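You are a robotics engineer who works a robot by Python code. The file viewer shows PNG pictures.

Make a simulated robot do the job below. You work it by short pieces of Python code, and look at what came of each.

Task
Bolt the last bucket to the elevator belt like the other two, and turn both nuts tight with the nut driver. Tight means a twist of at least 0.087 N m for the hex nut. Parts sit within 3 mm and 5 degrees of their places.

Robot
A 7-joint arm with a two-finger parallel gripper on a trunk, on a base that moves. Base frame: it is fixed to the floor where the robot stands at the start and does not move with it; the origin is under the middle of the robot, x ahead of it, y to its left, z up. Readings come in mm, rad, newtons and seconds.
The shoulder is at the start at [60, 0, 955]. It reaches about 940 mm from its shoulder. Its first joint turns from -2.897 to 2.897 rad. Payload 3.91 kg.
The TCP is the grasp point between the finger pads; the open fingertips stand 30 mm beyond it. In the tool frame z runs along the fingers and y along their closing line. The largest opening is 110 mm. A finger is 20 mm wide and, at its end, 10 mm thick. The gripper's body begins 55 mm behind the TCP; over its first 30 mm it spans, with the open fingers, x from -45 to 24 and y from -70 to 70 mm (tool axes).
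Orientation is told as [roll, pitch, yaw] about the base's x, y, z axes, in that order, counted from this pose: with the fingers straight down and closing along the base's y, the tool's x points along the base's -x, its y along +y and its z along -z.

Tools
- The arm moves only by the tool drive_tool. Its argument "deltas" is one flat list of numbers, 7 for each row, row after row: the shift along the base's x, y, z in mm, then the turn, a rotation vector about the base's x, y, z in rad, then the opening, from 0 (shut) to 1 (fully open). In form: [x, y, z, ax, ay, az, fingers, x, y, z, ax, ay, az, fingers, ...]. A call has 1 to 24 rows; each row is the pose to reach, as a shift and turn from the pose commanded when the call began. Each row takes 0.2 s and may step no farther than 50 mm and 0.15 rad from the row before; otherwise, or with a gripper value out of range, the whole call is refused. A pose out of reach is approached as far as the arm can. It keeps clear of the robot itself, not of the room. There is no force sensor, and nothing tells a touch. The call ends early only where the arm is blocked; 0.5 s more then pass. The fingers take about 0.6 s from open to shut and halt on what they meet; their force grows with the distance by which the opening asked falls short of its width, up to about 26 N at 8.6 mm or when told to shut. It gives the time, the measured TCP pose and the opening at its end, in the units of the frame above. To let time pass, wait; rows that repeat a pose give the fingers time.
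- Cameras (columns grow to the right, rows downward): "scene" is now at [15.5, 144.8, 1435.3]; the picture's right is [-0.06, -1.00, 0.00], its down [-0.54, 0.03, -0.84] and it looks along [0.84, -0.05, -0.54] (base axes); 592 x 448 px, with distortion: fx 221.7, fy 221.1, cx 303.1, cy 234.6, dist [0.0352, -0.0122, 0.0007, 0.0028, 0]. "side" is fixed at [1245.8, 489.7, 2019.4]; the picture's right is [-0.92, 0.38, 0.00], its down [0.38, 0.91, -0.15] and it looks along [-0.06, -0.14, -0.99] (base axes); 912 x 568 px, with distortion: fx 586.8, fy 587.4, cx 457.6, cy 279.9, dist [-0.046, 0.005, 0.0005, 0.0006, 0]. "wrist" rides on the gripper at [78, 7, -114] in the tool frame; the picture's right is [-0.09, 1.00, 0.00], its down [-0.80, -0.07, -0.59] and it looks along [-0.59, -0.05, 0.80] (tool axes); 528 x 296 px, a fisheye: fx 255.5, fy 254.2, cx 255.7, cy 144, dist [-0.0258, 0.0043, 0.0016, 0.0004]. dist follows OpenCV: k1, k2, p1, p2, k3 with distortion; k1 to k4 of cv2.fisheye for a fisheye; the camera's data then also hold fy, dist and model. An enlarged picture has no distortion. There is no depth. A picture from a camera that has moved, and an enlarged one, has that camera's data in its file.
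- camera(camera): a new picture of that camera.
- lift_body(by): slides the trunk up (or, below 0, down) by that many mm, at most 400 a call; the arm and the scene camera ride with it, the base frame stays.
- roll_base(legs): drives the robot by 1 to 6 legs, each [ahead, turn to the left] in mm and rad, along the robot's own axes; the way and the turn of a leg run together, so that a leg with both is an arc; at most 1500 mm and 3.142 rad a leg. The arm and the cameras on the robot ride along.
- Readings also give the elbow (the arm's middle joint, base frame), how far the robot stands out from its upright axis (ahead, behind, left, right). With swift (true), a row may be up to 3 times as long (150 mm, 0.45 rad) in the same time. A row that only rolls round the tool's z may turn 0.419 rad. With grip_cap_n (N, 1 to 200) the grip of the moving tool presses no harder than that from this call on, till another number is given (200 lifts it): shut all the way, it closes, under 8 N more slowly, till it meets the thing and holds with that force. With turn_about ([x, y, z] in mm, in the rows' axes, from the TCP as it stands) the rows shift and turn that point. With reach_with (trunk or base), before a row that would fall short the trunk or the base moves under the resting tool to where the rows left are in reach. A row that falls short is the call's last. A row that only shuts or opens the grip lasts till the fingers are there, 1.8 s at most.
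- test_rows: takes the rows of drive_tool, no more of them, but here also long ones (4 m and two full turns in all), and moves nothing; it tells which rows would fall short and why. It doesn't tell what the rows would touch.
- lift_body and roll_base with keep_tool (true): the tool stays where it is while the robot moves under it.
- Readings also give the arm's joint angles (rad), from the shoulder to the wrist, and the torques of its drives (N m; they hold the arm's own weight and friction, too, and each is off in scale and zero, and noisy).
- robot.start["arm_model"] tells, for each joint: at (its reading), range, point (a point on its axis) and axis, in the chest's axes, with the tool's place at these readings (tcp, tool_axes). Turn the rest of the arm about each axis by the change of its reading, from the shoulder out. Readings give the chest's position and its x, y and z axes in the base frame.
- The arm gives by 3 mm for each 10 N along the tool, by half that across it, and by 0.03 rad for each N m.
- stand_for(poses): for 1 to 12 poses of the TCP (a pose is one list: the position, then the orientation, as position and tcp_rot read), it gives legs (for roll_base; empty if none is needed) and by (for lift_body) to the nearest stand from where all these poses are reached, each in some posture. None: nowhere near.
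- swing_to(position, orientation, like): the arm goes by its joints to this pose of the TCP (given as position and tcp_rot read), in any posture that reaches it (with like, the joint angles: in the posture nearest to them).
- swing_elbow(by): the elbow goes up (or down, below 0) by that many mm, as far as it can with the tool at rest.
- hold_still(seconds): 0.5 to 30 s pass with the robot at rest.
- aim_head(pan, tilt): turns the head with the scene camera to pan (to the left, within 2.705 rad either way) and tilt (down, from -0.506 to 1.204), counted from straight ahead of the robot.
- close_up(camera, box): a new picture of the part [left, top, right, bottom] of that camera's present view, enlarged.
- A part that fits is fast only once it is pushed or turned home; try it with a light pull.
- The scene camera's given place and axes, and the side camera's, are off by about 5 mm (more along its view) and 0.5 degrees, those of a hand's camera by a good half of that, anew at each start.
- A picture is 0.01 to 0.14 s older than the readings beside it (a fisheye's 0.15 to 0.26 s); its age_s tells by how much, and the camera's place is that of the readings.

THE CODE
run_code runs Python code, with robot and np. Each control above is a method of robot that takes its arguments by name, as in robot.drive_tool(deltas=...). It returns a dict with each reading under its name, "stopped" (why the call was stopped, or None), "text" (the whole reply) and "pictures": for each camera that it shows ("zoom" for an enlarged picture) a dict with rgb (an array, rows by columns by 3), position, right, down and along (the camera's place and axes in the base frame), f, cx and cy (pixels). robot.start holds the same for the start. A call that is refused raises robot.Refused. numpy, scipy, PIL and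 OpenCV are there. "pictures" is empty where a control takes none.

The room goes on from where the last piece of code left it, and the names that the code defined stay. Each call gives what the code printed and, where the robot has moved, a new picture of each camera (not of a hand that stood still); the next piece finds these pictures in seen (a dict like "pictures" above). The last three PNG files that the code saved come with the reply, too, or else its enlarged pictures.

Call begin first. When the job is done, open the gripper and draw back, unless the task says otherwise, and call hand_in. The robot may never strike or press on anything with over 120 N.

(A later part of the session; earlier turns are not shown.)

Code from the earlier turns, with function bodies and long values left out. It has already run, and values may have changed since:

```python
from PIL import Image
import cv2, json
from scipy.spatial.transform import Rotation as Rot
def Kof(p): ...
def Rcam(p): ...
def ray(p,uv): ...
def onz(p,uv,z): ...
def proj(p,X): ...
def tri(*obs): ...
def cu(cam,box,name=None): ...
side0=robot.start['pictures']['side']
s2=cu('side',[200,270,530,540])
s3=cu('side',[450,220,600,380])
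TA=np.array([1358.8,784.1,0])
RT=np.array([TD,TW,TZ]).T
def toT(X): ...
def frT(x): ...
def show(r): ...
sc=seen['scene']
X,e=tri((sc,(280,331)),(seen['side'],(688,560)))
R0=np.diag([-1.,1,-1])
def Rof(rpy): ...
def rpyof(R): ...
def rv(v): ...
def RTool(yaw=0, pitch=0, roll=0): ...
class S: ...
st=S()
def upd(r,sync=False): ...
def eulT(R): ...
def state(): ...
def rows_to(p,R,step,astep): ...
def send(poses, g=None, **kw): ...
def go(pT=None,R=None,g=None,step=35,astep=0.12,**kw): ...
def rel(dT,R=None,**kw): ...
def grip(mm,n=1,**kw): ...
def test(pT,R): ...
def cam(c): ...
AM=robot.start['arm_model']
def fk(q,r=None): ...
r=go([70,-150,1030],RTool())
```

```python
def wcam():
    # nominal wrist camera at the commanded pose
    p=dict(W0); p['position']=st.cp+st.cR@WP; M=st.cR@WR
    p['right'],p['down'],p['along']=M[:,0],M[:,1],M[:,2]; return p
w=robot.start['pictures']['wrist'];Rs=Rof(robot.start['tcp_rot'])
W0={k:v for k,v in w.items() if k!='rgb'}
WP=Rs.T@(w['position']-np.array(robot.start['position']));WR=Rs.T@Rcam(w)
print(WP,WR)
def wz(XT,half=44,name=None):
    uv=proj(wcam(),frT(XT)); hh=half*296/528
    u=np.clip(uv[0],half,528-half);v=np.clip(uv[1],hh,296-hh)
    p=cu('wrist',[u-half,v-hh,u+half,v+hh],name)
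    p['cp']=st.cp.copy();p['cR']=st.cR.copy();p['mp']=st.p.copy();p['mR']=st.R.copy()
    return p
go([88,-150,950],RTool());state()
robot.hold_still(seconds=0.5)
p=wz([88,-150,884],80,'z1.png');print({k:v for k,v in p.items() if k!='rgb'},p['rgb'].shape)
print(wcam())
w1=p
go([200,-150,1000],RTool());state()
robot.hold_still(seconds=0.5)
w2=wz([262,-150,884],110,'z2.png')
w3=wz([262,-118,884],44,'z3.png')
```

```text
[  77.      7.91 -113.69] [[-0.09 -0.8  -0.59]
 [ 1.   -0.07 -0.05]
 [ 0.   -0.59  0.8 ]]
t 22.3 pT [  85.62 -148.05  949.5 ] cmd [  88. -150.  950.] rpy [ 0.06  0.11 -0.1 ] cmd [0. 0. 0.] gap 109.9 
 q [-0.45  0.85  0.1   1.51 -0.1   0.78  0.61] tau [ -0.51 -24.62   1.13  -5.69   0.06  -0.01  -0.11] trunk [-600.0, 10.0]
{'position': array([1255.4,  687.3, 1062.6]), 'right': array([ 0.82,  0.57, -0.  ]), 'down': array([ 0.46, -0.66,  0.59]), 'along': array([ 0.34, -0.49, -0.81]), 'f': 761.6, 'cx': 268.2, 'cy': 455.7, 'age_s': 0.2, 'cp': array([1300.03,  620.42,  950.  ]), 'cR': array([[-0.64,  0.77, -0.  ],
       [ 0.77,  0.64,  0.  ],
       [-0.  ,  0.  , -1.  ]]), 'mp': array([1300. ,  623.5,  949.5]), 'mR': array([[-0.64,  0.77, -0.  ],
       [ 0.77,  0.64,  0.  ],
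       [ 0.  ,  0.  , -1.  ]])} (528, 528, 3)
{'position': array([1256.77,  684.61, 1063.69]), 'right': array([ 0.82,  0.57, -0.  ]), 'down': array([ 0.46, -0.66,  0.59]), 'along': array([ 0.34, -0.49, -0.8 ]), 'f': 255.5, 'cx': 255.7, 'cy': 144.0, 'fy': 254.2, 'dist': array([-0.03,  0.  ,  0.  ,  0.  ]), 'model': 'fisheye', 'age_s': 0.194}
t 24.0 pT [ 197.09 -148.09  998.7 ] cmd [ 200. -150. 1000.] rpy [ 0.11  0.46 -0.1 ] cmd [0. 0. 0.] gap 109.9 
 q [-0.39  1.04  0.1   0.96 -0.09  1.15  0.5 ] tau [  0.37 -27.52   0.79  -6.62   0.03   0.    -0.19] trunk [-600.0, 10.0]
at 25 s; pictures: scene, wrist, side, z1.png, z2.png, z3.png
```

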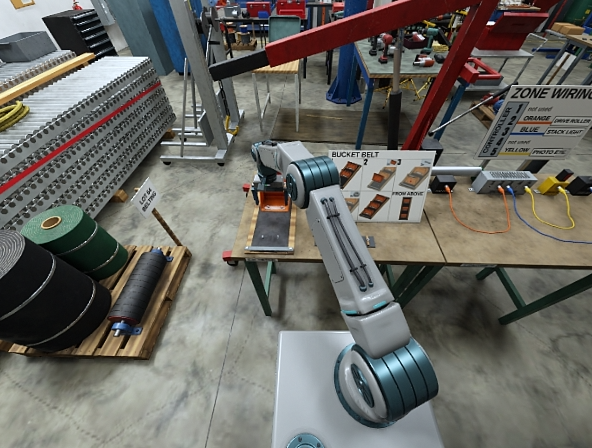

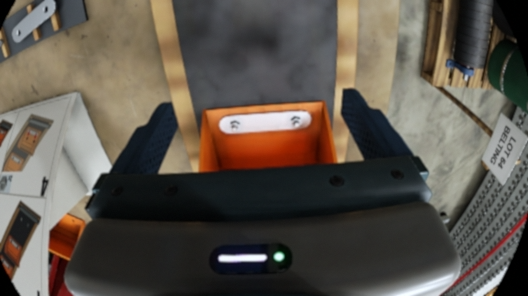

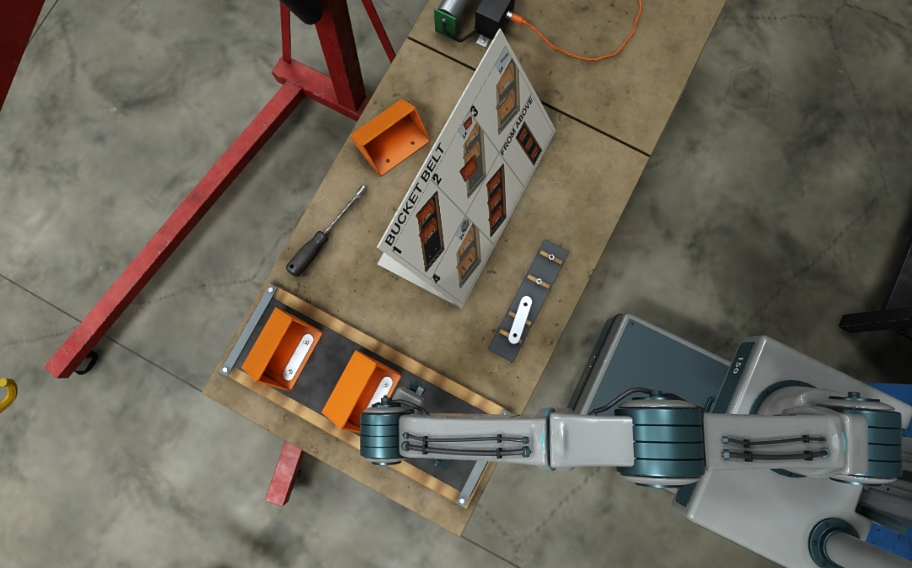

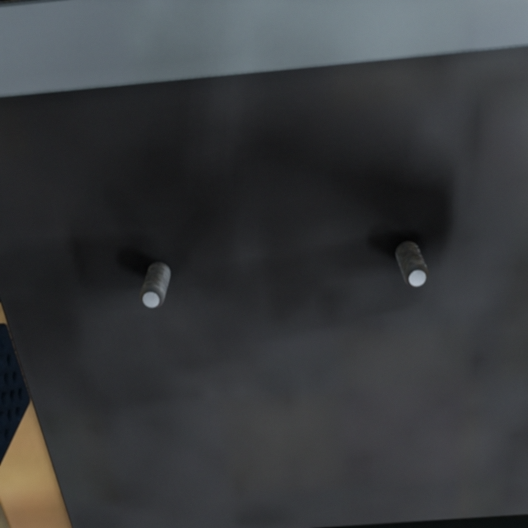

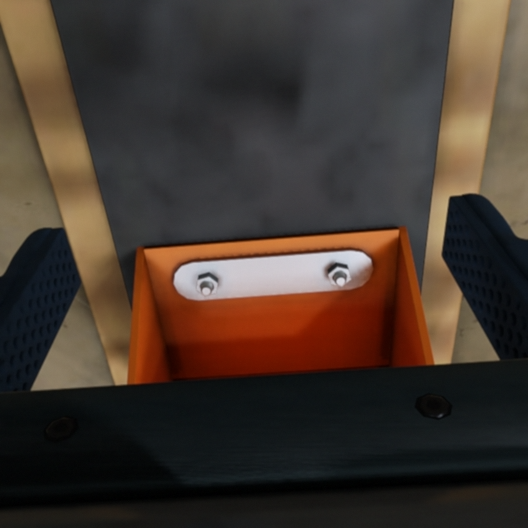

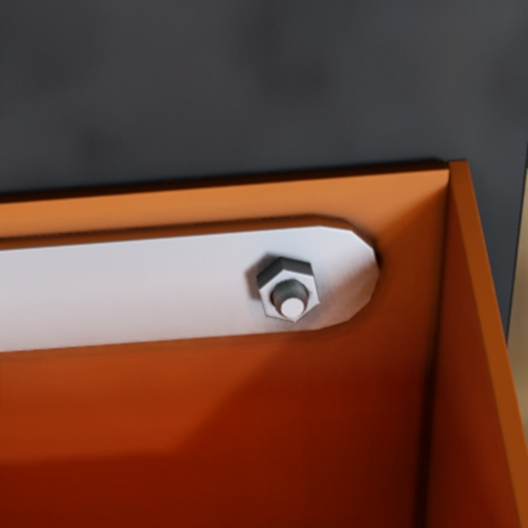

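```python
st.cp=st.cp+RT@np.array([-2.3,1.8,-0.7])
STUD=[np.array([88.,-118,884]),np.array([87.,-182,884])]
views=[]
def look(pT,R,targets,half=44):
    go(pT,R); upd(robot.hold_still(seconds=0.5))
    v=dict(cp=st.cp.copy(),cR=st.cR.copy(),mp=st.p.copy(),mR=st.R.copy(),q=st.q.copy(),z=[wz(t,half) for t in targets])
    return v
for pT,yaw,pitch,roll in [([88,-150,1000],0,0,0),([70,-150,940],0,0,0),([88,-120,940],0,0,0),([88,-150,945],45,0,0),([88,-160,945],90,0,0),([88,-150,945],-45,0,0),([88,-140,945],-90,0,0),([80,-150,945],0,-20,0),([88,-150,950],0,0,0)]:
    v=look(pT,RTool(yaw,pitch,roll),STUD);views.append(v)
    print(toT(v['mp'])-toT(v['cp']),eulT(v['mR'])-eulT(v['cR']),v['q'])
def sheet(ims,cols,name,sz=None):
    if sz: ims=[cv2.resize(i,(sz,sz),interpolation=cv2.INTER_AREA) for i in ims]
    while len(ims)%cols: ims=ims+[np.zeros_like(ims[0])]
    Image.fromarray(np.vstack([np.hstack(ims[i:i+cols]) for i in range(0,len(ims),cols)])).save(name)
sheet([z['rgb'] for v in views for z in v['z']],6,'z1.png',264)
```

```text
[-0.24 -0.49  0.3 ] [-0.06  0.23  0.02] [-0.45  0.77  0.1   1.5  -0.09  0.88  0.6 ]
[1.65 0.97 0.  ] [-0.17  0.23  0.02] [-0.47  0.84  0.09  1.57 -0.09  0.73  0.62]
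[1.47 0.91 0.8 ] [-0.17  0.23  0.02] [-0.5   0.91  0.09  1.43 -0.09  0.81  0.64]
[2.7  1.48 0.7 ] [-0.06  0.11 -0.01] [-0.34  0.88  0.27  1.5  -0.29  0.81 -0.05]
[1.35 0.5  0.5 ] [ 0.06  0.17 -0.14] [-0.21  0.9   0.44  1.52 -0.48  0.83 -0.71]
[1.15 0.56 1.  ] [ 0.29 -0.11  0.1 ] [-0.58  0.86 -0.1   1.51  0.11  0.77  1.25]
[ 2.59 -0.22  0.8 ] [0.06 0.17 0.18] [-0.71  0.89 -0.29  1.48  0.31  0.81  1.9 ]
[1.6  1.66 0.3 ] [ 0.11  0.23 -0.16] [-0.7   0.76 -0.15  1.78 -0.29  0.34  0.9 ]
[2.21 0.59 0.7 ] [-0.11 -0.17 -0.27] [-0.41  0.85  0.15  1.51 -0.17  0.79  0.66]
at 46 s; pictures: scene, wrist, side, z1.png
```

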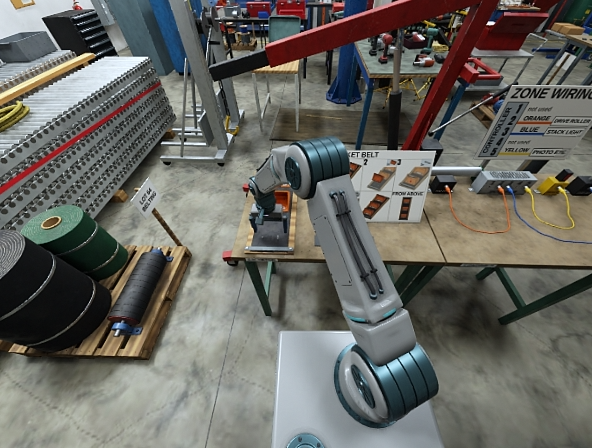

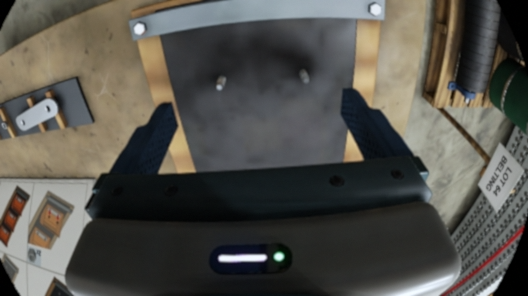

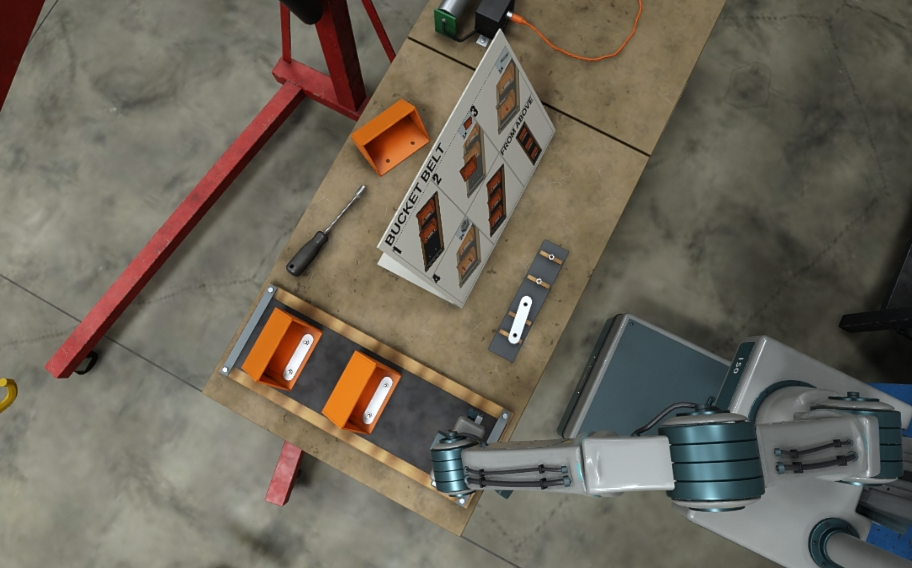

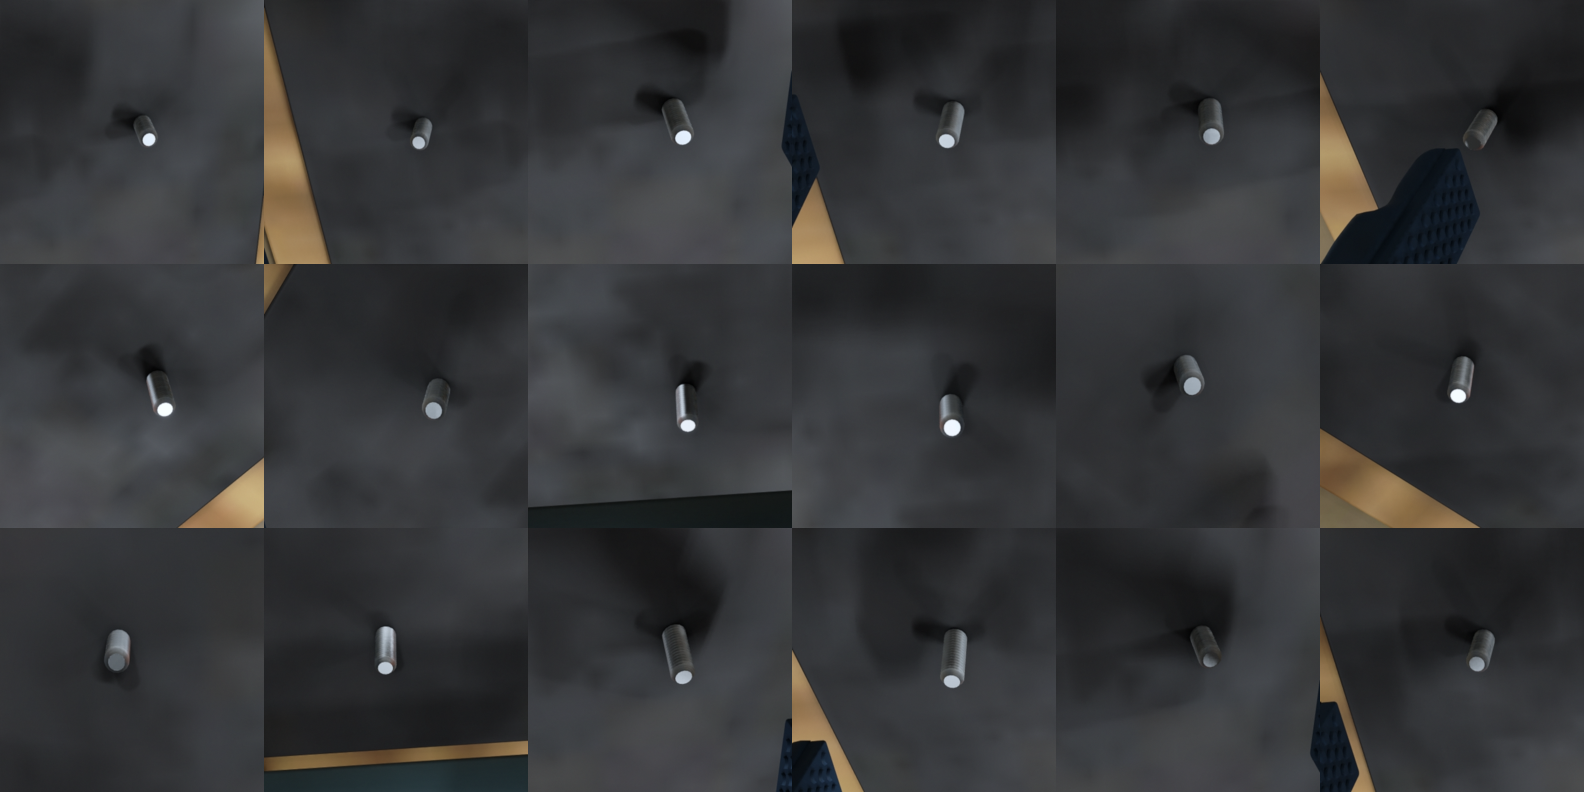

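```python
from scipy.optimize import least_squares
from scipy import ndimage as ndi
guess=[(148,139),(418,142),(683,137),(947,141),(1212,136),(1474,142),(165,409),(434,410),(688,425),(952,428),(1192,386),(1458,395),(117,662),(385,667),(683,677),(952,681),(1210,660),(1477,664)]
def blob(im,uv,rad=24):
    g=im.astype(float).mean(2);u,v=int(uv[0]),int(uv[1])
    pk=np.median(g[v-4:v+5,u-4:u+5]);yy,xx=np.mgrid[:g.shape[0],:g.shape[1]]
    rr=np.hypot(xx-u,yy-v);ring=np.median(g[(rr>rad-4)&(rr<rad)])
    m=(g>ring+0.6*(pk-ring))&(rr<rad);m=ndi.binary_opening(m,iterations=5);l,n=ndi.label(m);m=l==l[v,u]
    return np.array([xx[m].mean(),yy[m].mean()]),m.sum()
obs=[]
for k,gq in enumerate(guess):
    v=views[k//2];z=v['z'][k%2];uv=np.array([gq[0]%264*2+.5,gq[1]%264*2+.5])
    if k not in (5,12,16):
        b,n=blob(z['rgb'],uv);print(k,uv,b,n);uv=b
    obs.append((k//2,k%2,uv))
off=np.mean([v['mp']-v['cp'] for v in views],0);print(off@RT)
def fit(mode,sp=0.4,sr=0.002):
    def res(x):
        wp=WP+x[:3];wr=rv(x[3:6])@WR;P=x[6:12].reshape(2,3);e=[]
        for i,j,uv in obs:
            v=views[i];z=v['z'][j];d=x[12+6*i:18+6*i]
            p=(v['cp']+off if mode[0]=='c' else v['mp'])+d[:3]*sp;R=rv(d[3:]*sr)@(v['cR'] if mode[1]=='c' else v['mR'])
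            c=(frT(P[j])-p-R@wp)@(R@wr)
            e+=[(z['f']*c[0]/c[2]+z['cx']-uv[0])/0.7,(z['f']*c[1]/c[2]+z['cy']-uv[1])/0.7]
        return np.r_[e,x[12:],x[:3]/3,x[3:6]/0.007]
    s=least_squares(res,np.r_[np.zeros(6),STUD[0],STUD[1],np.zeros(6*len(views))])
    sd=np.sqrt(np.diag(np.linalg.inv(s.jac.T@s.jac)))
    print(mode,'cost',2*s.cost,'wp',WP+s.x[:3],np.degrees(s.x[3:6]),'P',s.x[6:12],'\n sd',sd[:3],np.degrees(sd[3:6]),sd[6:12],np.linalg.norm(s.x[6:9]-s.x[9:12]))
    return s
for m in ('cc','cm','mm','mc'): s=fit(m)
s=fit('cc');print(s.x[12:].reshape(-1,6)*[.4,.4,.4,.11,.11,.11])
```

```text
0 [296.5 278.5] [297.72 278.89] 476
1 [308.5 284.5] [309.13 285.19] 471
2 [310.5 274.5] [309.92 274.81] 674
3 [310.5 282.5] [309.13 281.79] 647
4 [312.5 272.5] [311.18 272.32] 817
6 [330.5 290.5] [329.74 290.69] 635
7 [340.5 292.5] [338.85 292.59] 822
8 [320.5 322.5] [319.44 322.94] 530
9 [320.5 328.5] [319.87 327.19] 849
10 [272.5 244.5] [272.61 243.64] 927
11 [276.5 262.5] [276.01 263.4 ] 635
13 [242.5 278.5] [242.48 279.52] 566
14 [310.5 298.5] [310.91 298.46] 650
15 [320.5 306.5] [319.34 306.66] 618
17 [314.5 272.5] [313.77 272.05] 662
[1.61 0.66 0.57]
cc cost 48.91037197828613 wp [  76.01    6.22 -116.45] [-0.03  0.66  0.42] P [  84.99 -113.24  894.41   84.38 -177.22  894.46] 
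 sd [0.84 0.82 1.53] [0.23 0.19 0.32] [0.29 0.34 1.33 0.28 0.32 1.33] 63.98118205857884
cm cost 41.27021082960593 wp [  76.31    5.83 -115.89] [-0.07  0.5   0.25] P [  84.95 -113.34  894.17   84.54 -177.29  894.13] 
 sd [0.85 0.82 1.53] [0.23 0.19 0.32] [0.29 0.34 1.34 0.28 0.32 1.33] 63.955097464983126
mm cost 37.79191140388046 wp [  76.76    4.4  -114.61] [-0.46  0.24  0.24] P [  85.03 -113.62  894.11   84.56 -177.29  893.96] 
 sd [0.84 0.82 1.53] [0.23 0.19 0.32] [0.29 0.34 1.34 0.28 0.32 1.33] 63.66394189376171
mc cost 40.814058477202714 wp [  76.48    4.78 -115.16] [-0.42  0.39  0.4 ] P [  85.07 -113.52  894.34   84.4  -177.22  894.26] 
 sd [0.84 0.82 1.53] [0.23 0.19 0.32] [0.29 0.34 1.33 0.27 0.32 1.33] 63.694494210316584
cc cost 48.91037197828613 wp [  76.01    6.22 -116.45] [-0.03  0.66  0.42] P [  84.99 -113.24  894.41   84.38 -177.22  894.46] 
 sd [0.84 0.82 1.53] [0.23 0.19 0.32] [0.29 0.34 1.33 0.28 0.32 1.33] 63.98118205857884
[[-0.82  0.65 -0.39  0.1   0.11 -0.03]
 [-0.03  0.4  -0.32  0.04 -0.01 -0.02]
 [-0.29  0.82 -0.    0.03  0.05  0.03]
 [ 0.75 -0.53  0.5  -0.03 -0.06  0.02]
 [ 0.46  0.26  0.06  0.   -0.02 -0.08]
 [-0.18 -0.76 -0.13 -0.04 -0.01  0.01]
 [ 0.3  -0.57  0.41 -0.06  0.01  0.11]
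 [-0.15 -0.01 -0.41  0.03 -0.02 -0.05]
 [-0.03 -0.26  0.3  -0.02 -0.   -0.01]]
at 46 s; pictures: none, as the robot has not moved
```

```python
WP0,WR0=WP.copy(),WR.copy()
WP=np.array([76.3,5.5,-115.6]);WR=rv(np.radians([-0.2,0.48,0.33]))@WR0
st.cp=st.cp+off
STUD=[np.array([85.,-113.4,894.2]),np.array([84.5,-177.3,894.2])]
def wz(XT,half=44,name=None):
    uv=proj(wcam(),frT(XT))
    u=np.clip(uv[0],half,528-half);v=np.clip(uv[1],min(half,148),296-min(half,148))
    p=cu('wrist',[u-half,max(0,v-half),u+half,min(296,v+half)],name)
    p['cp']=st.cp.copy();p['cR']=st.cR.copy();p['mp']=st.p.copy();p['mR']=st.R.copy()
    return setcam(p)
def setcam(p):
    tp=(p['cp']+p['mp'])/2;tR=rv(Rot.from_matrix(p['mR']@p['cR'].T).as_rotvec()/2)@p['cR']
    p['tp'],p['tR']=tp,tR
    p['position']=tp+tR@WP;M=tR@WR;p['right'],p['down'],p['along']=M[:,0],M[:,1],M[:,2];return p
def triT(*o):
    X,e=tri(*o);return toT(X),e
def onzT(p,uv,z): return toT(onz(p,uv,z))
def pj(p,XT): return proj(p,np.array(XT,float).reshape(-1,3)@RT.T+TA)
print(toT(onz(s3,(456,301),871)),toT(onz(s3,(419,411),871)),toT(onz(s3,(505,218),871)),toT(onz(s3,(549,131),871)))
go([88,-150,1000],RTool())
STRIP=np.array([88,-405,878.]);NUT=[np.array([88,-497,880.]),np.array([88,-552,880.])]
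v1=look([70,-405,960],RTool(),[STRIP],80)
v2=look([88,-405,960],RTool(70),[STRIP],80)
n1=look([70,-525,945],RTool(60),NUT)
n2=look([70,-525,945],RTool(0),NUT)
n3=look([70,-525,945],RTool(-60),NUT)
sheet([v1['z'][0]['rgb'],v2['z'][0]['rgb']],2,'z1.png')
sheet([v['z'][j]['rgb'] for j in (0,1) for v in (n1,n2,n3)],3,'z2.png')
state()
```

```text
[  93.39 -447.2   871.  ] [  84.17 -383.73  871.  ] [  90.09 -501.19  871.  ] [  90.23 -556.56  871.  ]
t 60.3 pT [  71.23 -524.85  945.5 ] cmd [  70. -525.  945.] rpy [  0.11  -0.17 -59.86] cmd [  0.   0. -60.] gap 109.9 
 q [ 0.08  0.69 -0.13  1.89  0.15  0.57  0.76] tau [  0.26 -21.06  -0.38  -4.4    0.06   0.04  -0.18] trunk [-600.0, 10.0]
at 60 s; pictures: scene, wrist, side, z1.png, z2.png
```

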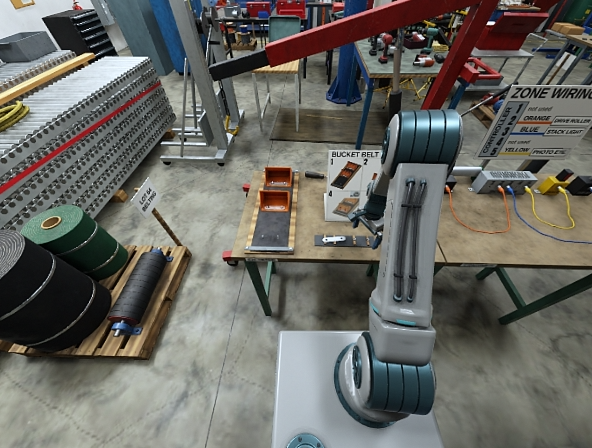

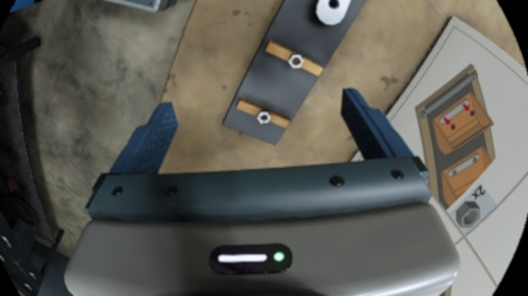

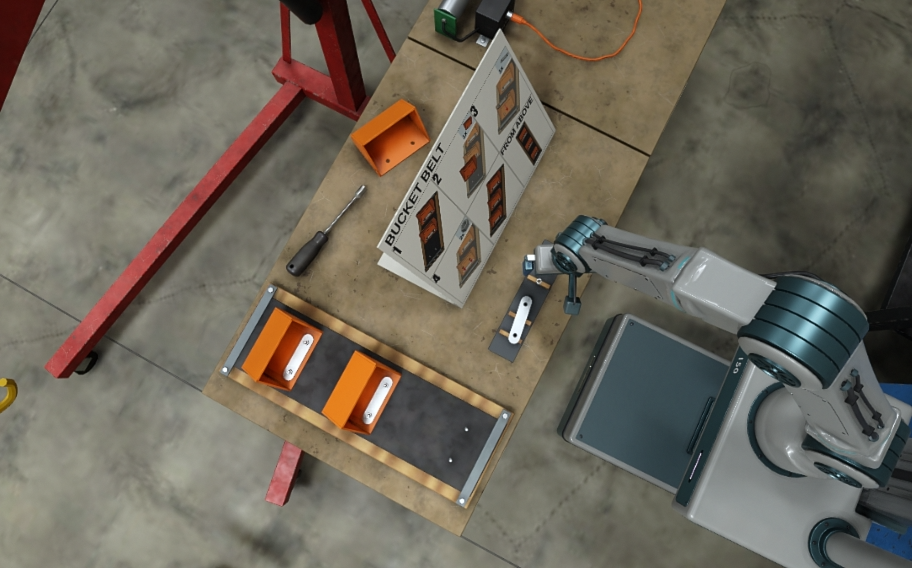

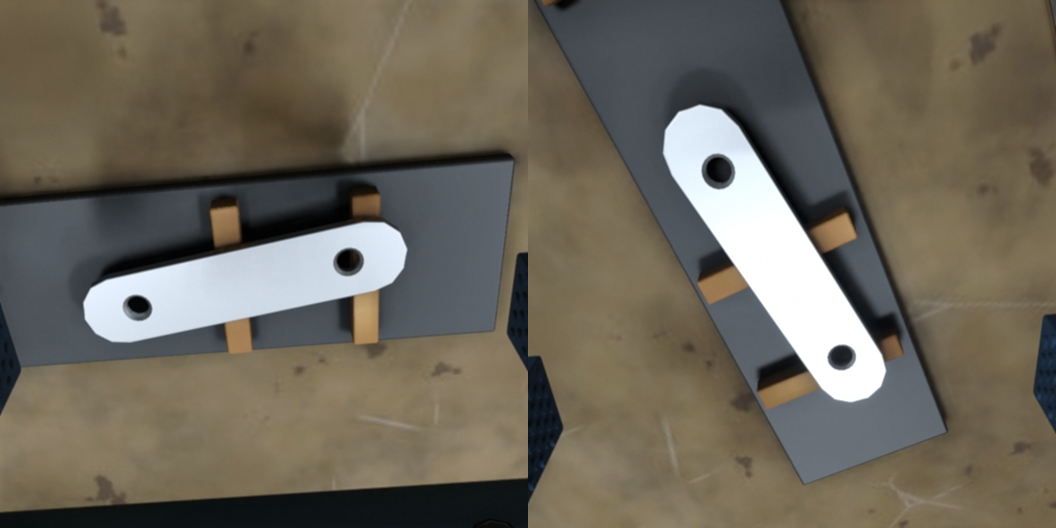

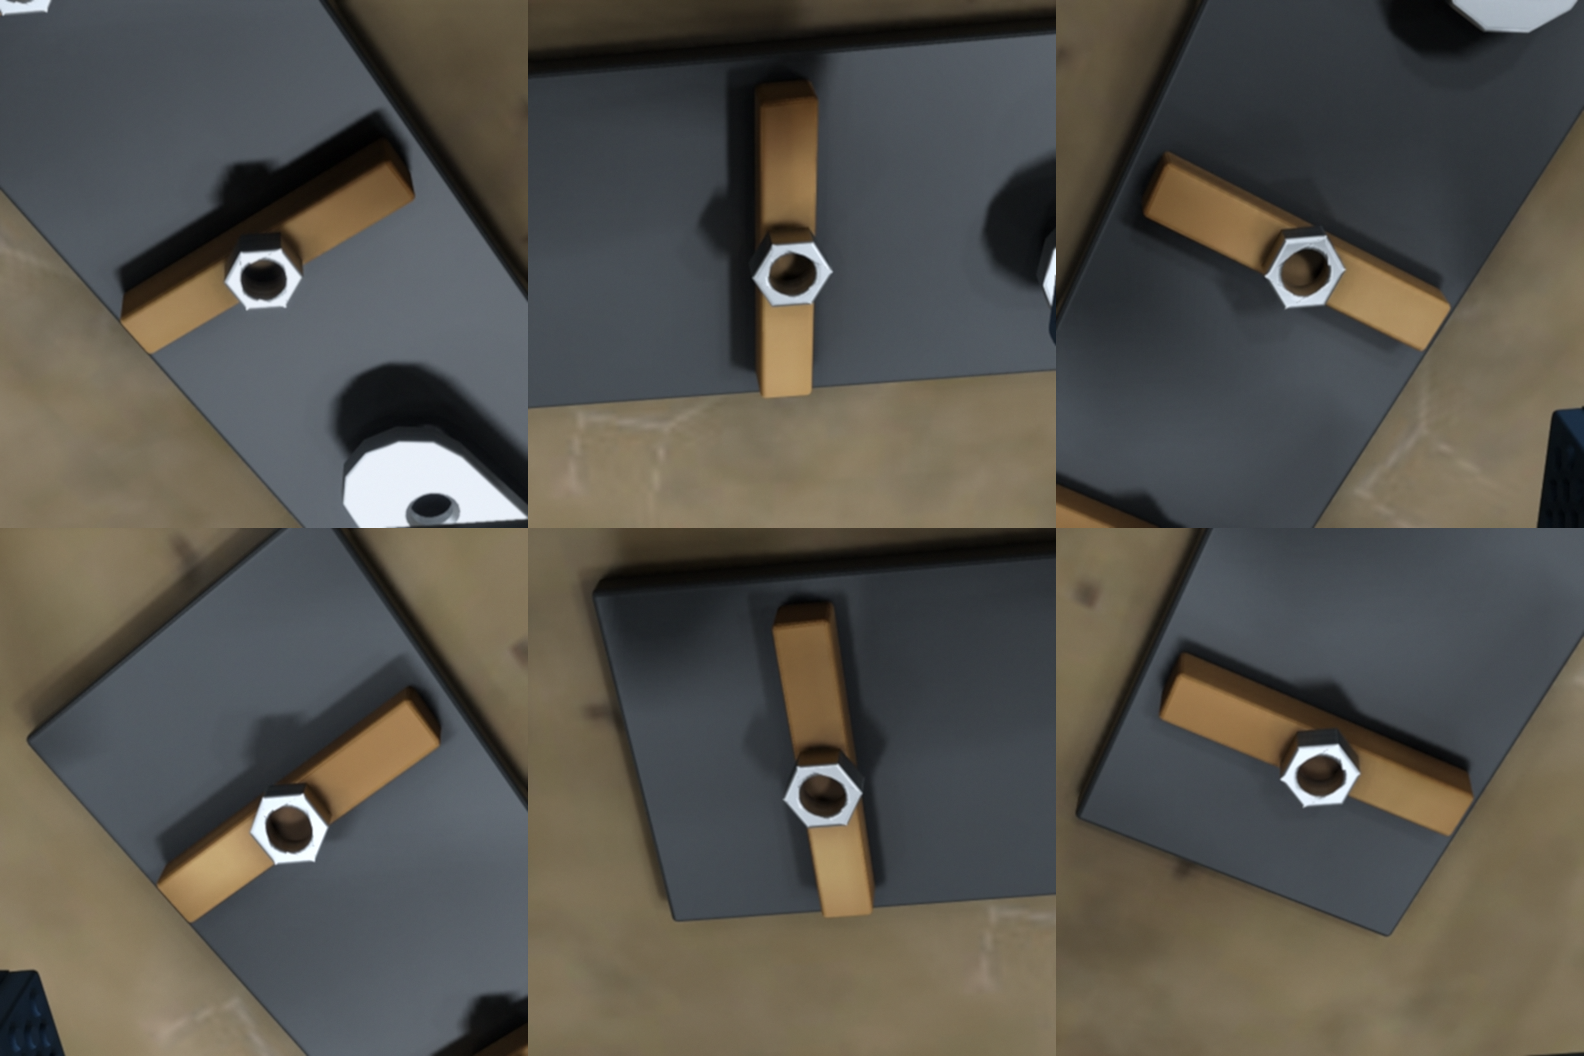

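```python
N=lambda v,j:v['z'][j]
print('nutA',triT((N(n1,0),(263.5,279)),(N(n2,0),(792-528,273.5)),(N(n3,0),(1305-1056,271.5))))
print('nutB',triT((N(n1,1),(289,828-528)),(N(n2,1),(823-528,796-528)),(N(n3,1),(1320-1056,775-528))))
print('mat corner',triT((N(n1,1),(28,740-528)),(N(n2,1),(675-528,920-528)),(N(n3,1),(1390-1056,936-528))))
print('rail corner',triT((N(n1,0),(151,353)),(N(n2,0),(812-528,395)),(N(n3,0),(1451-1056,307))))
print('rail corner',triT((N(n1,0),(121,320)),(N(n2,0),(763-528,398)),(N(n3,0),(1423-1056,351))))
print('scratch',triT((N(n2,0),(668-528,428)),(N(n3,0),(1425-1056,426))))
print('striphole R',triT((N(v1,0),(137,307.5)),(N(v2,0),(718-528,171.5))))
print('striphole L',triT((N(v1,0),(348,262)),(N(v2,0),(842-528,358.5))))
zt=triT((N(n1,0),(263.5,279)),(N(n2,0),(792-528,273.5)),(N(n3,0),(1305-1056,271.5)))[0][2]
V=[onzT(N(n2,0),(u-528,v),zt) for u,v in [(752,276),(770,242),(811,239),(832,271),(813,303),(774,306)]];print(np.array(V))
V=[onzT(N(n2,1),(u-528,v-528),zt) for u,v in [(784,797),(800,766),(841,763),(862,794),(845,825),(806,827)]];print(np.array(V))
print([onzT(N(v1,0),uv,zt-1) for uv in [(83,305),(406,248),(123,307),(152,307),(333,262),(363,262),(230,250),(240,320)]])
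# mounted bucket
for nm,uv,z in [('tipL',(338,281),894),('tipR',(206,291),894),('backedge',(137,247),876),('backedge',(407,227),876)]:
    print(nm,onzT(setcam(w2),uv,z))
setcam(w3);print(onzT(w3,(292,307),894))
```

```text
nutA (array([  89.3 , -494.83,  876.81]), array([0.58, 0.45, 0.45]))
nutB (array([  88.98, -549.98,  876.65]), array([0.58, 0.59, 0.55]))
mat corner (array([ 116.59, -579.83,  863.04]), array([0.46, 0.59, 0.37]))
rail corner (array([ 113.07, -491.19,  871.97]), array([0.43, 0.65, 0.41]))
rail corner (array([ 113.07, -498.72,  871.87]), array([0.43, 0.55, 0.38]))
scratch (array([ 125.62, -512.85,  858.94]), array([0.02, 0.02]))
striphole R (array([  91.54, -442.68,  877.27]), array([0.05, 0.05]))
striphole L (array([  82.64, -379.56,  878.27]), array([0.24, 0.24]))
[[  88.99 -500.15  876.81]
 [  83.87 -497.54  876.81]
 [  83.95 -491.75  876.81]
 [  89.27 -488.68  876.81]
 [  94.2  -491.34  876.81]
 [  94.16 -497.01  876.81]]
[[  88.51 -554.97  876.81]
 [  83.85 -551.88  876.81]
 [  83.92 -546.02  876.81]
 [  89.07 -543.73  876.81]
 [  93.86 -546.89  876.81]
 [  93.66 -552.6   876.81]]
[array([  89.86, -459.03,  875.81]), array([  80.82, -362.86,  875.81]), array([  91.66, -447.19,  875.81]), array([  92.48, -438.5 ,  875.81]), array([  83.13, -383.79,  875.81]), array([  83.95, -375.14,  875.81]), array([  76.67, -413.1 ,  875.81]), array([  99.36, -412.56,  875.81])]
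tipL [ 261.24 -115.13  894.  ]
tipR [ 260.85 -178.18  894.  ]
backedge [ 243.53 -211.07  876.  ]
backedge [245.24 -79.78 876.  ]
[ 261.31 -114.    894.  ]
at 60 s; pictures: none, as the robot has not moved
```

```python
NUT=[np.array([89.3,-494.8,876.8]),np.array([89.0,-550.0,876.7])]
go([40,-450,1080],RTool(0))
go([-60,-120,1250],RTool(0),g=10/110);upd(robot.hold_still(seconds=0.8));state()
def sz(c,XT,half,name=None):
    p=cam(c);uv=proj(p,frT(XT));H,W=p['rgb'].shape[:2]
    hw=half*W/H
    u=np.clip(uv[0],hw,W-hw);v=np.clip(uv[1],half,H-half)
    return cu(c,[u-hw,v-half,u+hw,v+half],name)
g1=sz('scene',[-60,-120,1290],55,'z1.png');g1['tp'],g1['tR']=st.cp.copy(),st.cR.copy()
wf=wz(toT(st.cp)+[0,0,-25],44,'z3.png')
go(None,RTool(90));upd(robot.hold_still(seconds=0.5))
g2=sz('scene',[-60,-120,1290],55,'z2.png');g2['tp'],g2['tR']=st.cp.copy(),st.cR.copy()
print(toT(g1['position']),g1['f'])
```

```text
t 66.0 pT [ -59.96 -119.28 1252.3 ] cmd [ -60. -120. 1250.] rpy [ 0.17 -0.23 -0.04] cmd [ 0.  0. -0.] gap 10.5 
 q [-0.44  0.27  0.35  1.57 -0.1   1.31  0.83] tau [ -0.08 -15.72   1.18  -7.23   0.1    0.04  -0.14] trunk [-600.0, 10.0]
[-475.45 -300.29 1606.2 ] 910.1
at 70 s; pictures: scene, wrist, side, z1.png, z3.png, z2.png
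```

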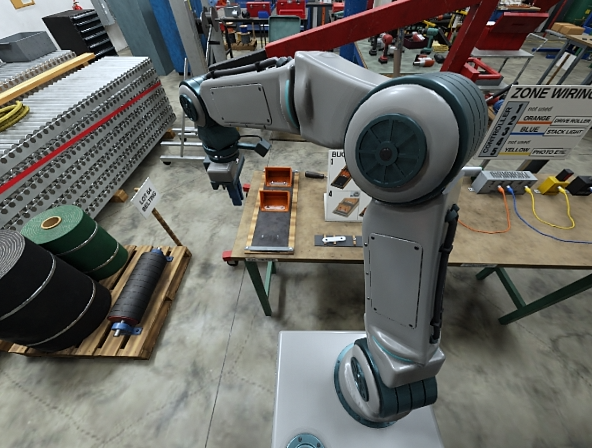

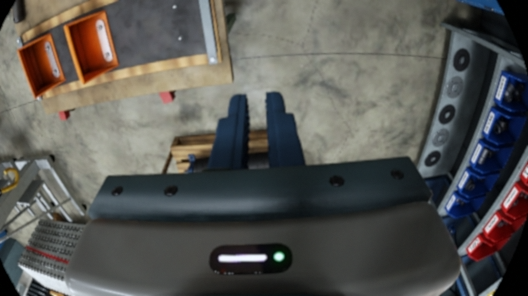

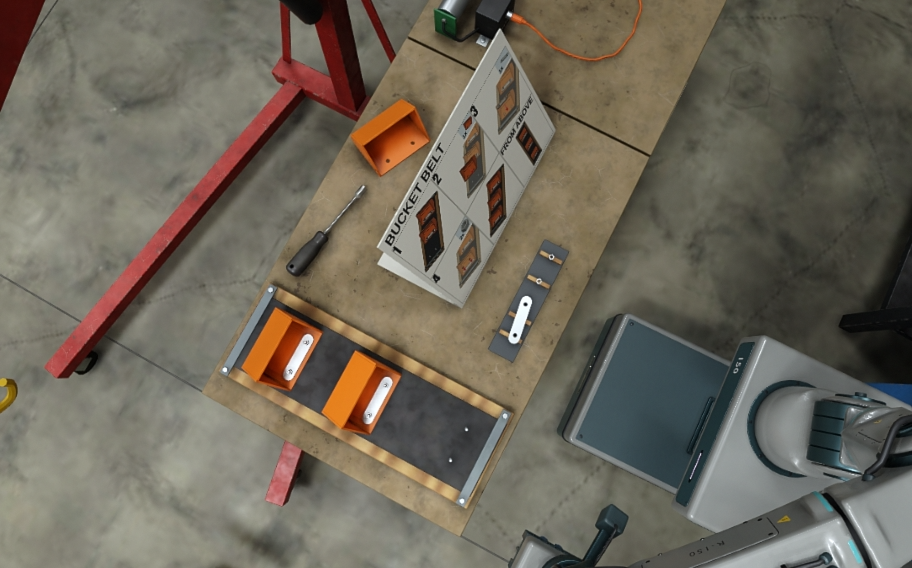

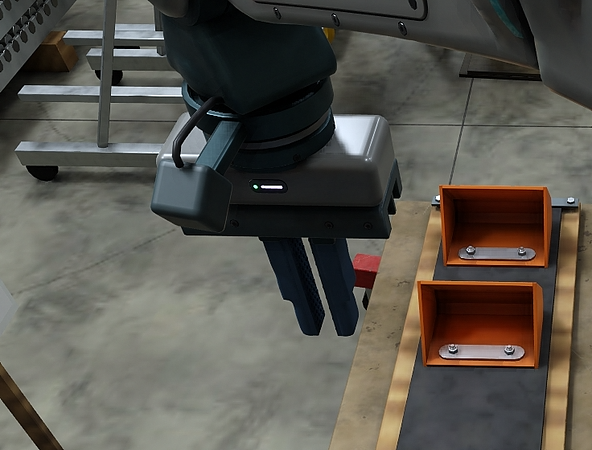

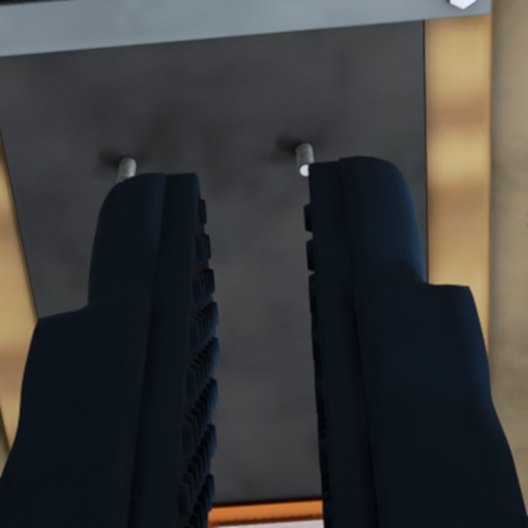

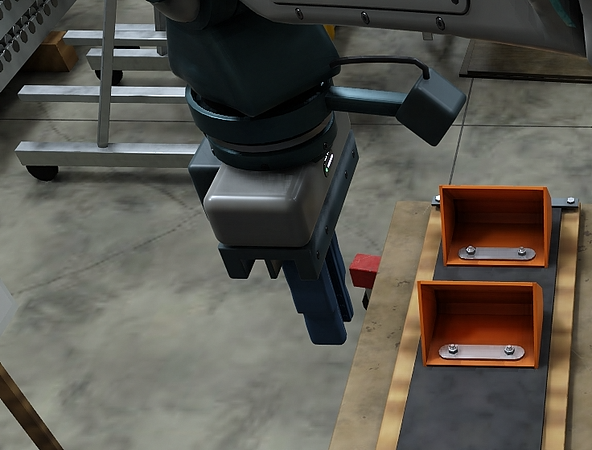

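```python
def tray(p,uv):
    o,d=ray(p,uv);return p['tR'].T@(o-p['tp']),p['tR'].T@d
def onax(p,uv,ax,val):
    o,d=tray(p,uv);return o+d*(val-o[ax])/d[ax]
for uv in [(197,173),(309,164),(165,173),(340,157),(105,195),(408,180),(88,305),(428,284),(37,320),(470,286),(20,430),(492,405),(0,475),(526,520)]:
    print(uv,onax(wf,uv,0,10))
for uv in [(305,335),(340,335),(258,238),(347,238),(183,234),(388,238)]: print(uv,onax(g1,uv,0,10 if uv[1]>300 or 200<uv[0]<380 else 24))
for uv in [(312,343),(345,343),(283,263),(297,311),(229,277),(317,280)]: print(uv,onax(g2,uv,1,-15 if uv[1]>300 else -20 if uv[0]==283 else -70))
go([100,-150,1080],RTool(0),g=1.0)
BK=np.array([270,-146,930.])
b1=look([185,-146,1010],RTool(0),[BK],110)
b2=look([250,-170,1030],RTool(80),[BK],110)
b3=look([250,-120,1030],RTool(-80),[BK],110)
sheet([b['z'][0]['rgb'] for b in (b1,b2,b3)],3,'z1.png');state()
```

```text
(197, 173) [10.   -6.2  30.02]
(309, 164) [10.    5.85 29.83]
(165, 173) [10.   -9.7  30.73]
(340, 157) [10.    9.22 30.91]
(105, 195) [ 10.   -15.9   26.54]
(408, 180) [10.   15.88 23.84]
(88, 305) [ 10.   -15.64   3.19]
(428, 284) [10.   15.75  1.87]
(37, 320) [ 10.   -20.21   1.18]
(470, 286) [10.   19.44  0.88]
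(20, 430) [ 10.   -19.51 -16.71]
(492, 405) [ 10.    18.83 -18.41]
(0, 475) [ 10.   -20.33 -22.83]
(526, 520) [ 10.    19.25 -33.29]
(305, 335) [10.   10.81 35.36]
(340, 335) [ 10.   -11.02  34.8 ]
(258, 238) [ 10.    18.42 -38.  ]
(347, 238) [ 10.   -31.35 -39.02]
(183, 234) [ 24.    51.34 -50.79]
(388, 238) [ 24.   -58.52 -50.43]
(312, 343) [-19.73 -15.    66.77]
(345, 343) [  2.32 -15.    66.2 ]
(283, 263) [-23.2 -20.    4.2]
(297, 311) [-22.4  -15.    38.68]
(229, 277) [-87.79 -70.    58.72]
(317, 280) [-26.79 -70.    60.  ]
t 82.3 pT [ 249.09 -138.22 1030.4 ] cmd [ 250. -120. 1030.] rpy [  0.17  -0.46 -23.19] cmd [  0.   0. -80.] gap 110.1 
 q [-0.38  1.34  0.3   0.25 -0.29  1.56  0.88] tau [  0.17 -29.35   1.15  -6.82   0.08   0.08  -0.15] trunk [-595.0, 15.0]
at 82 s; pictures: scene, wrist, side, z1.png
```

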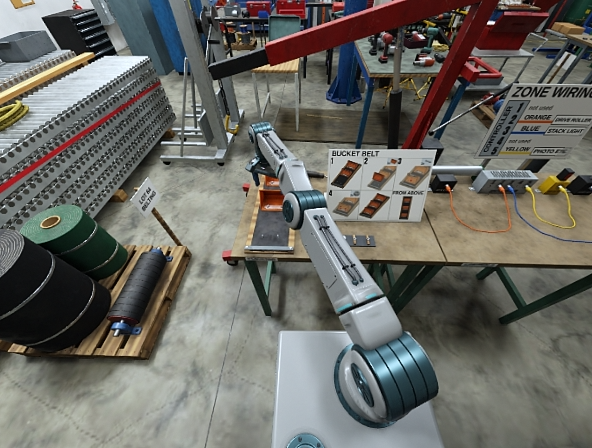

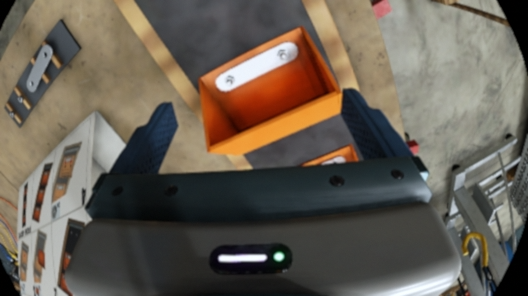

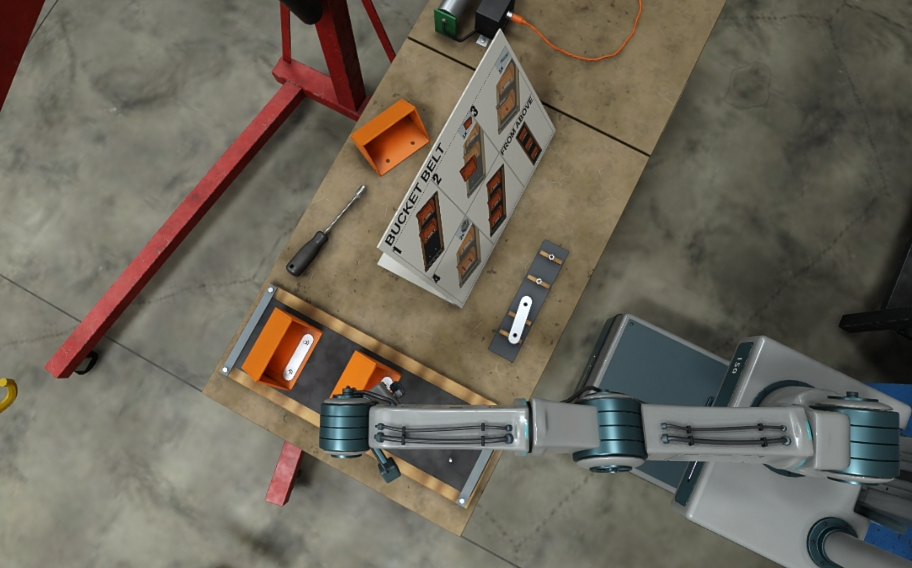

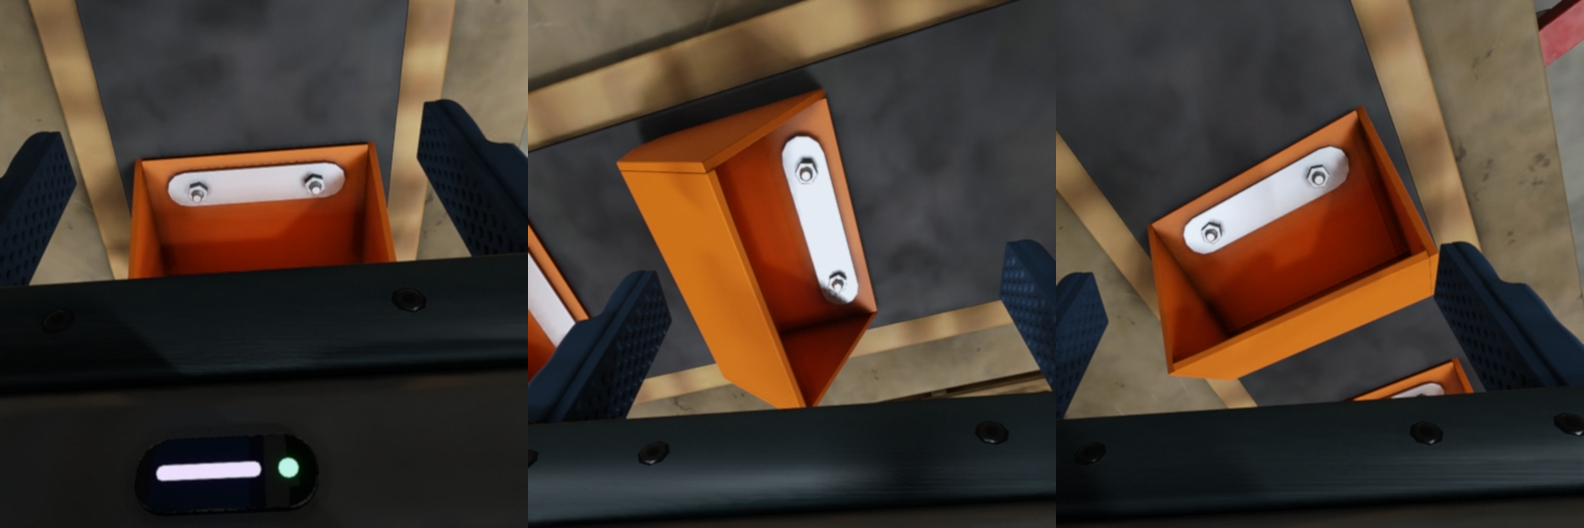

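```python
_upd=upd
def upd(r,sync=False):
    _upd(r,sync)
    e=np.linalg.norm(st.p-st.cp);a=np.linalg.norm(Rot.from_matrix(st.R@st.cR.T).as_rotvec())
    if e>5 or a>0.03 or 'short' in r['text']:
        print('MISMATCH',round(e,1),round(a,3),r['text'][:300].split('t: ')[0])
        if 'short' in r['text'] or e>12 or a>0.1: st.cp=st.p.copy();st.cR=st.R.copy()
    return r
upd(robot.hold_still(seconds=0.5),True)
z3_=b3['z'][0];z3_['cp']=z3_['mp'];z3_['cR']=z3_['mR'];setcam(z3_)
z1_,z2_=b1['z'][0],b2['z'][0]
print('lip right',triT((z2_,(706-528,164)),(z3_,(1170-1056,373))))
print('back right',triT((z2_,(824-528,92)),(z3_,(1149-1056,227)),(z1_,(135,160))))
print('back left',triT((z2_,(877-528,313)),(z3_,(1363-1056,108)),(z1_,(375,143))))
print('tip right',triT((z2_,(805-528,174)),(z3_,(1211-1056,237)),(z1_,(197,196))))
print('tip left',triT((z2_,(837-528,286)),(z3_,(1318-1056,179)),(z1_,(315,187))))
print('knuckle',onzT(z2_,(617-528,162),907))
def onw(p,uv,w):
    o,d=ray(p,uv);o=toT(o);d=d@RT;return o+d*(w-o[1])/d[1]
for uv in [(617,162),(706,164),(824,92),(820,89),(700,162),(712,170)]: print(uv,onw(z2_,(uv[0]-528,uv[1]),-210))
go([120,-160,1060],RTool(0));state()
```

```text
lip right (array([ 285.26, -208.8 ,  963.51]), array([0.36, 0.36]))
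back right (array([ 242.22, -208.91,  878.25]), array([0.55, 0.95, 1.19]))
back left (array([243.7 , -79.88, 877.2 ]), array([0.72, 0.5 , 0.37]))
tip right (array([ 260.65, -177.4 ,  890.24]), array([0.18, 0.35, 0.32]))
tip left (array([ 260.55, -113.05,  890.88]), array([0.6 , 0.12, 0.51]))
knuckle [ 340.71 -209.83  907.  ]
(617, 162) [ 340.16 -210.    908.2 ]
(706, 164) [ 283.27 -210.    969.05]
(824, 92) [ 241.56 -210.    890.44]
(820, 89) [ 243.58 -210.    877.29]
(700, 162) [ 286.87 -210.    962.82]
(712, 170) [ 278.74 -210.    980.7 ]
t 84.4 pT [ 118.66 -160.91 1062.  ] cmd [ 120. -160. 1060.] rpy [ 0.11  0.29 -0.04] cmd [-0.  0.  0.] gap 110.1 
 q [-0.23  0.76  0.39  1.36 -0.3   1.08  0.69] tau [  0.16 -23.73   3.03  -6.62   0.2    0.15  -0.19] trunk [-595.0, 15.0]
at 84 s; pictures: scene, wrist, side
```

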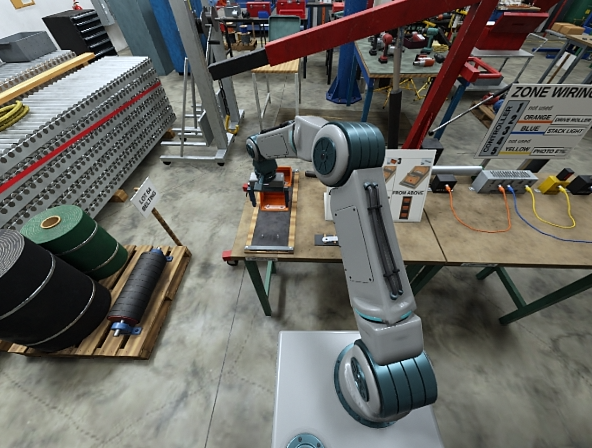

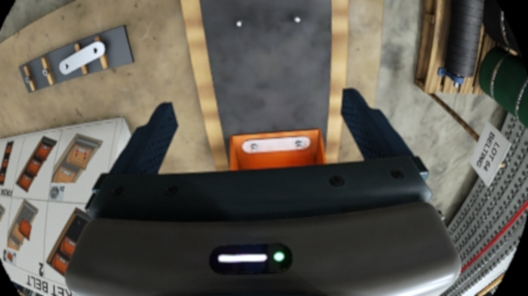

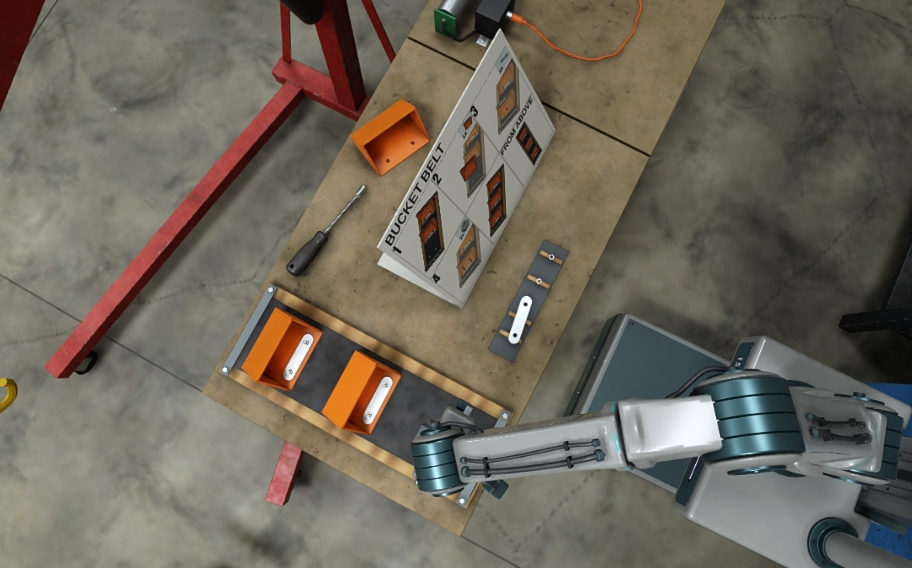

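```python
sd=seen['side']
sL=cu('side',[330,80,450,190],'z1.png')
sD=cu('side',[265,170,395,290],'z2.png')
# offset of the side camera's frame against the hand's frame
print(onzT(s2,(638,398),894.2),onzT(s2,(672,333),894.2),STUD)
print(onzT(s3,(505,218),876.8),onzT(s3,(549,131),876.8),NUT)
print(onzT(s2,(467,305),893),onzT(s2,(501,240),893))
for uv,z in [((378,246),1124),((501,29),1124),((377,265),859),((461,307),859),((555,130),859)]: print(onzT(side0,uv,z))
```

```text
[  86.61 -118.56  894.2 ] [  85.85 -182.56  894.2 ] [array([  85. , -113.4,  894.2]), array([  84.5, -177.3,  894.2])]
[  90.41 -500.05  876.8 ] [  90.55 -555.14  876.8 ] [array([  89.3, -494.8,  876.8]), array([  89. , -550. ,  876.7])]
[ 260.66 -118.54  893.  ] [ 261.24 -183.32  893.  ]
[ 350.84 -384.43 1124.  ]
[ 348.19 -802.13 1124.  ]
[ 392.21 -381.67  859.  ]
[ 203.46 -385.03  859.  ]
[ 201.38 -804.72  859.  ]
at 84 s; pictures: z1.png, z2.png
```

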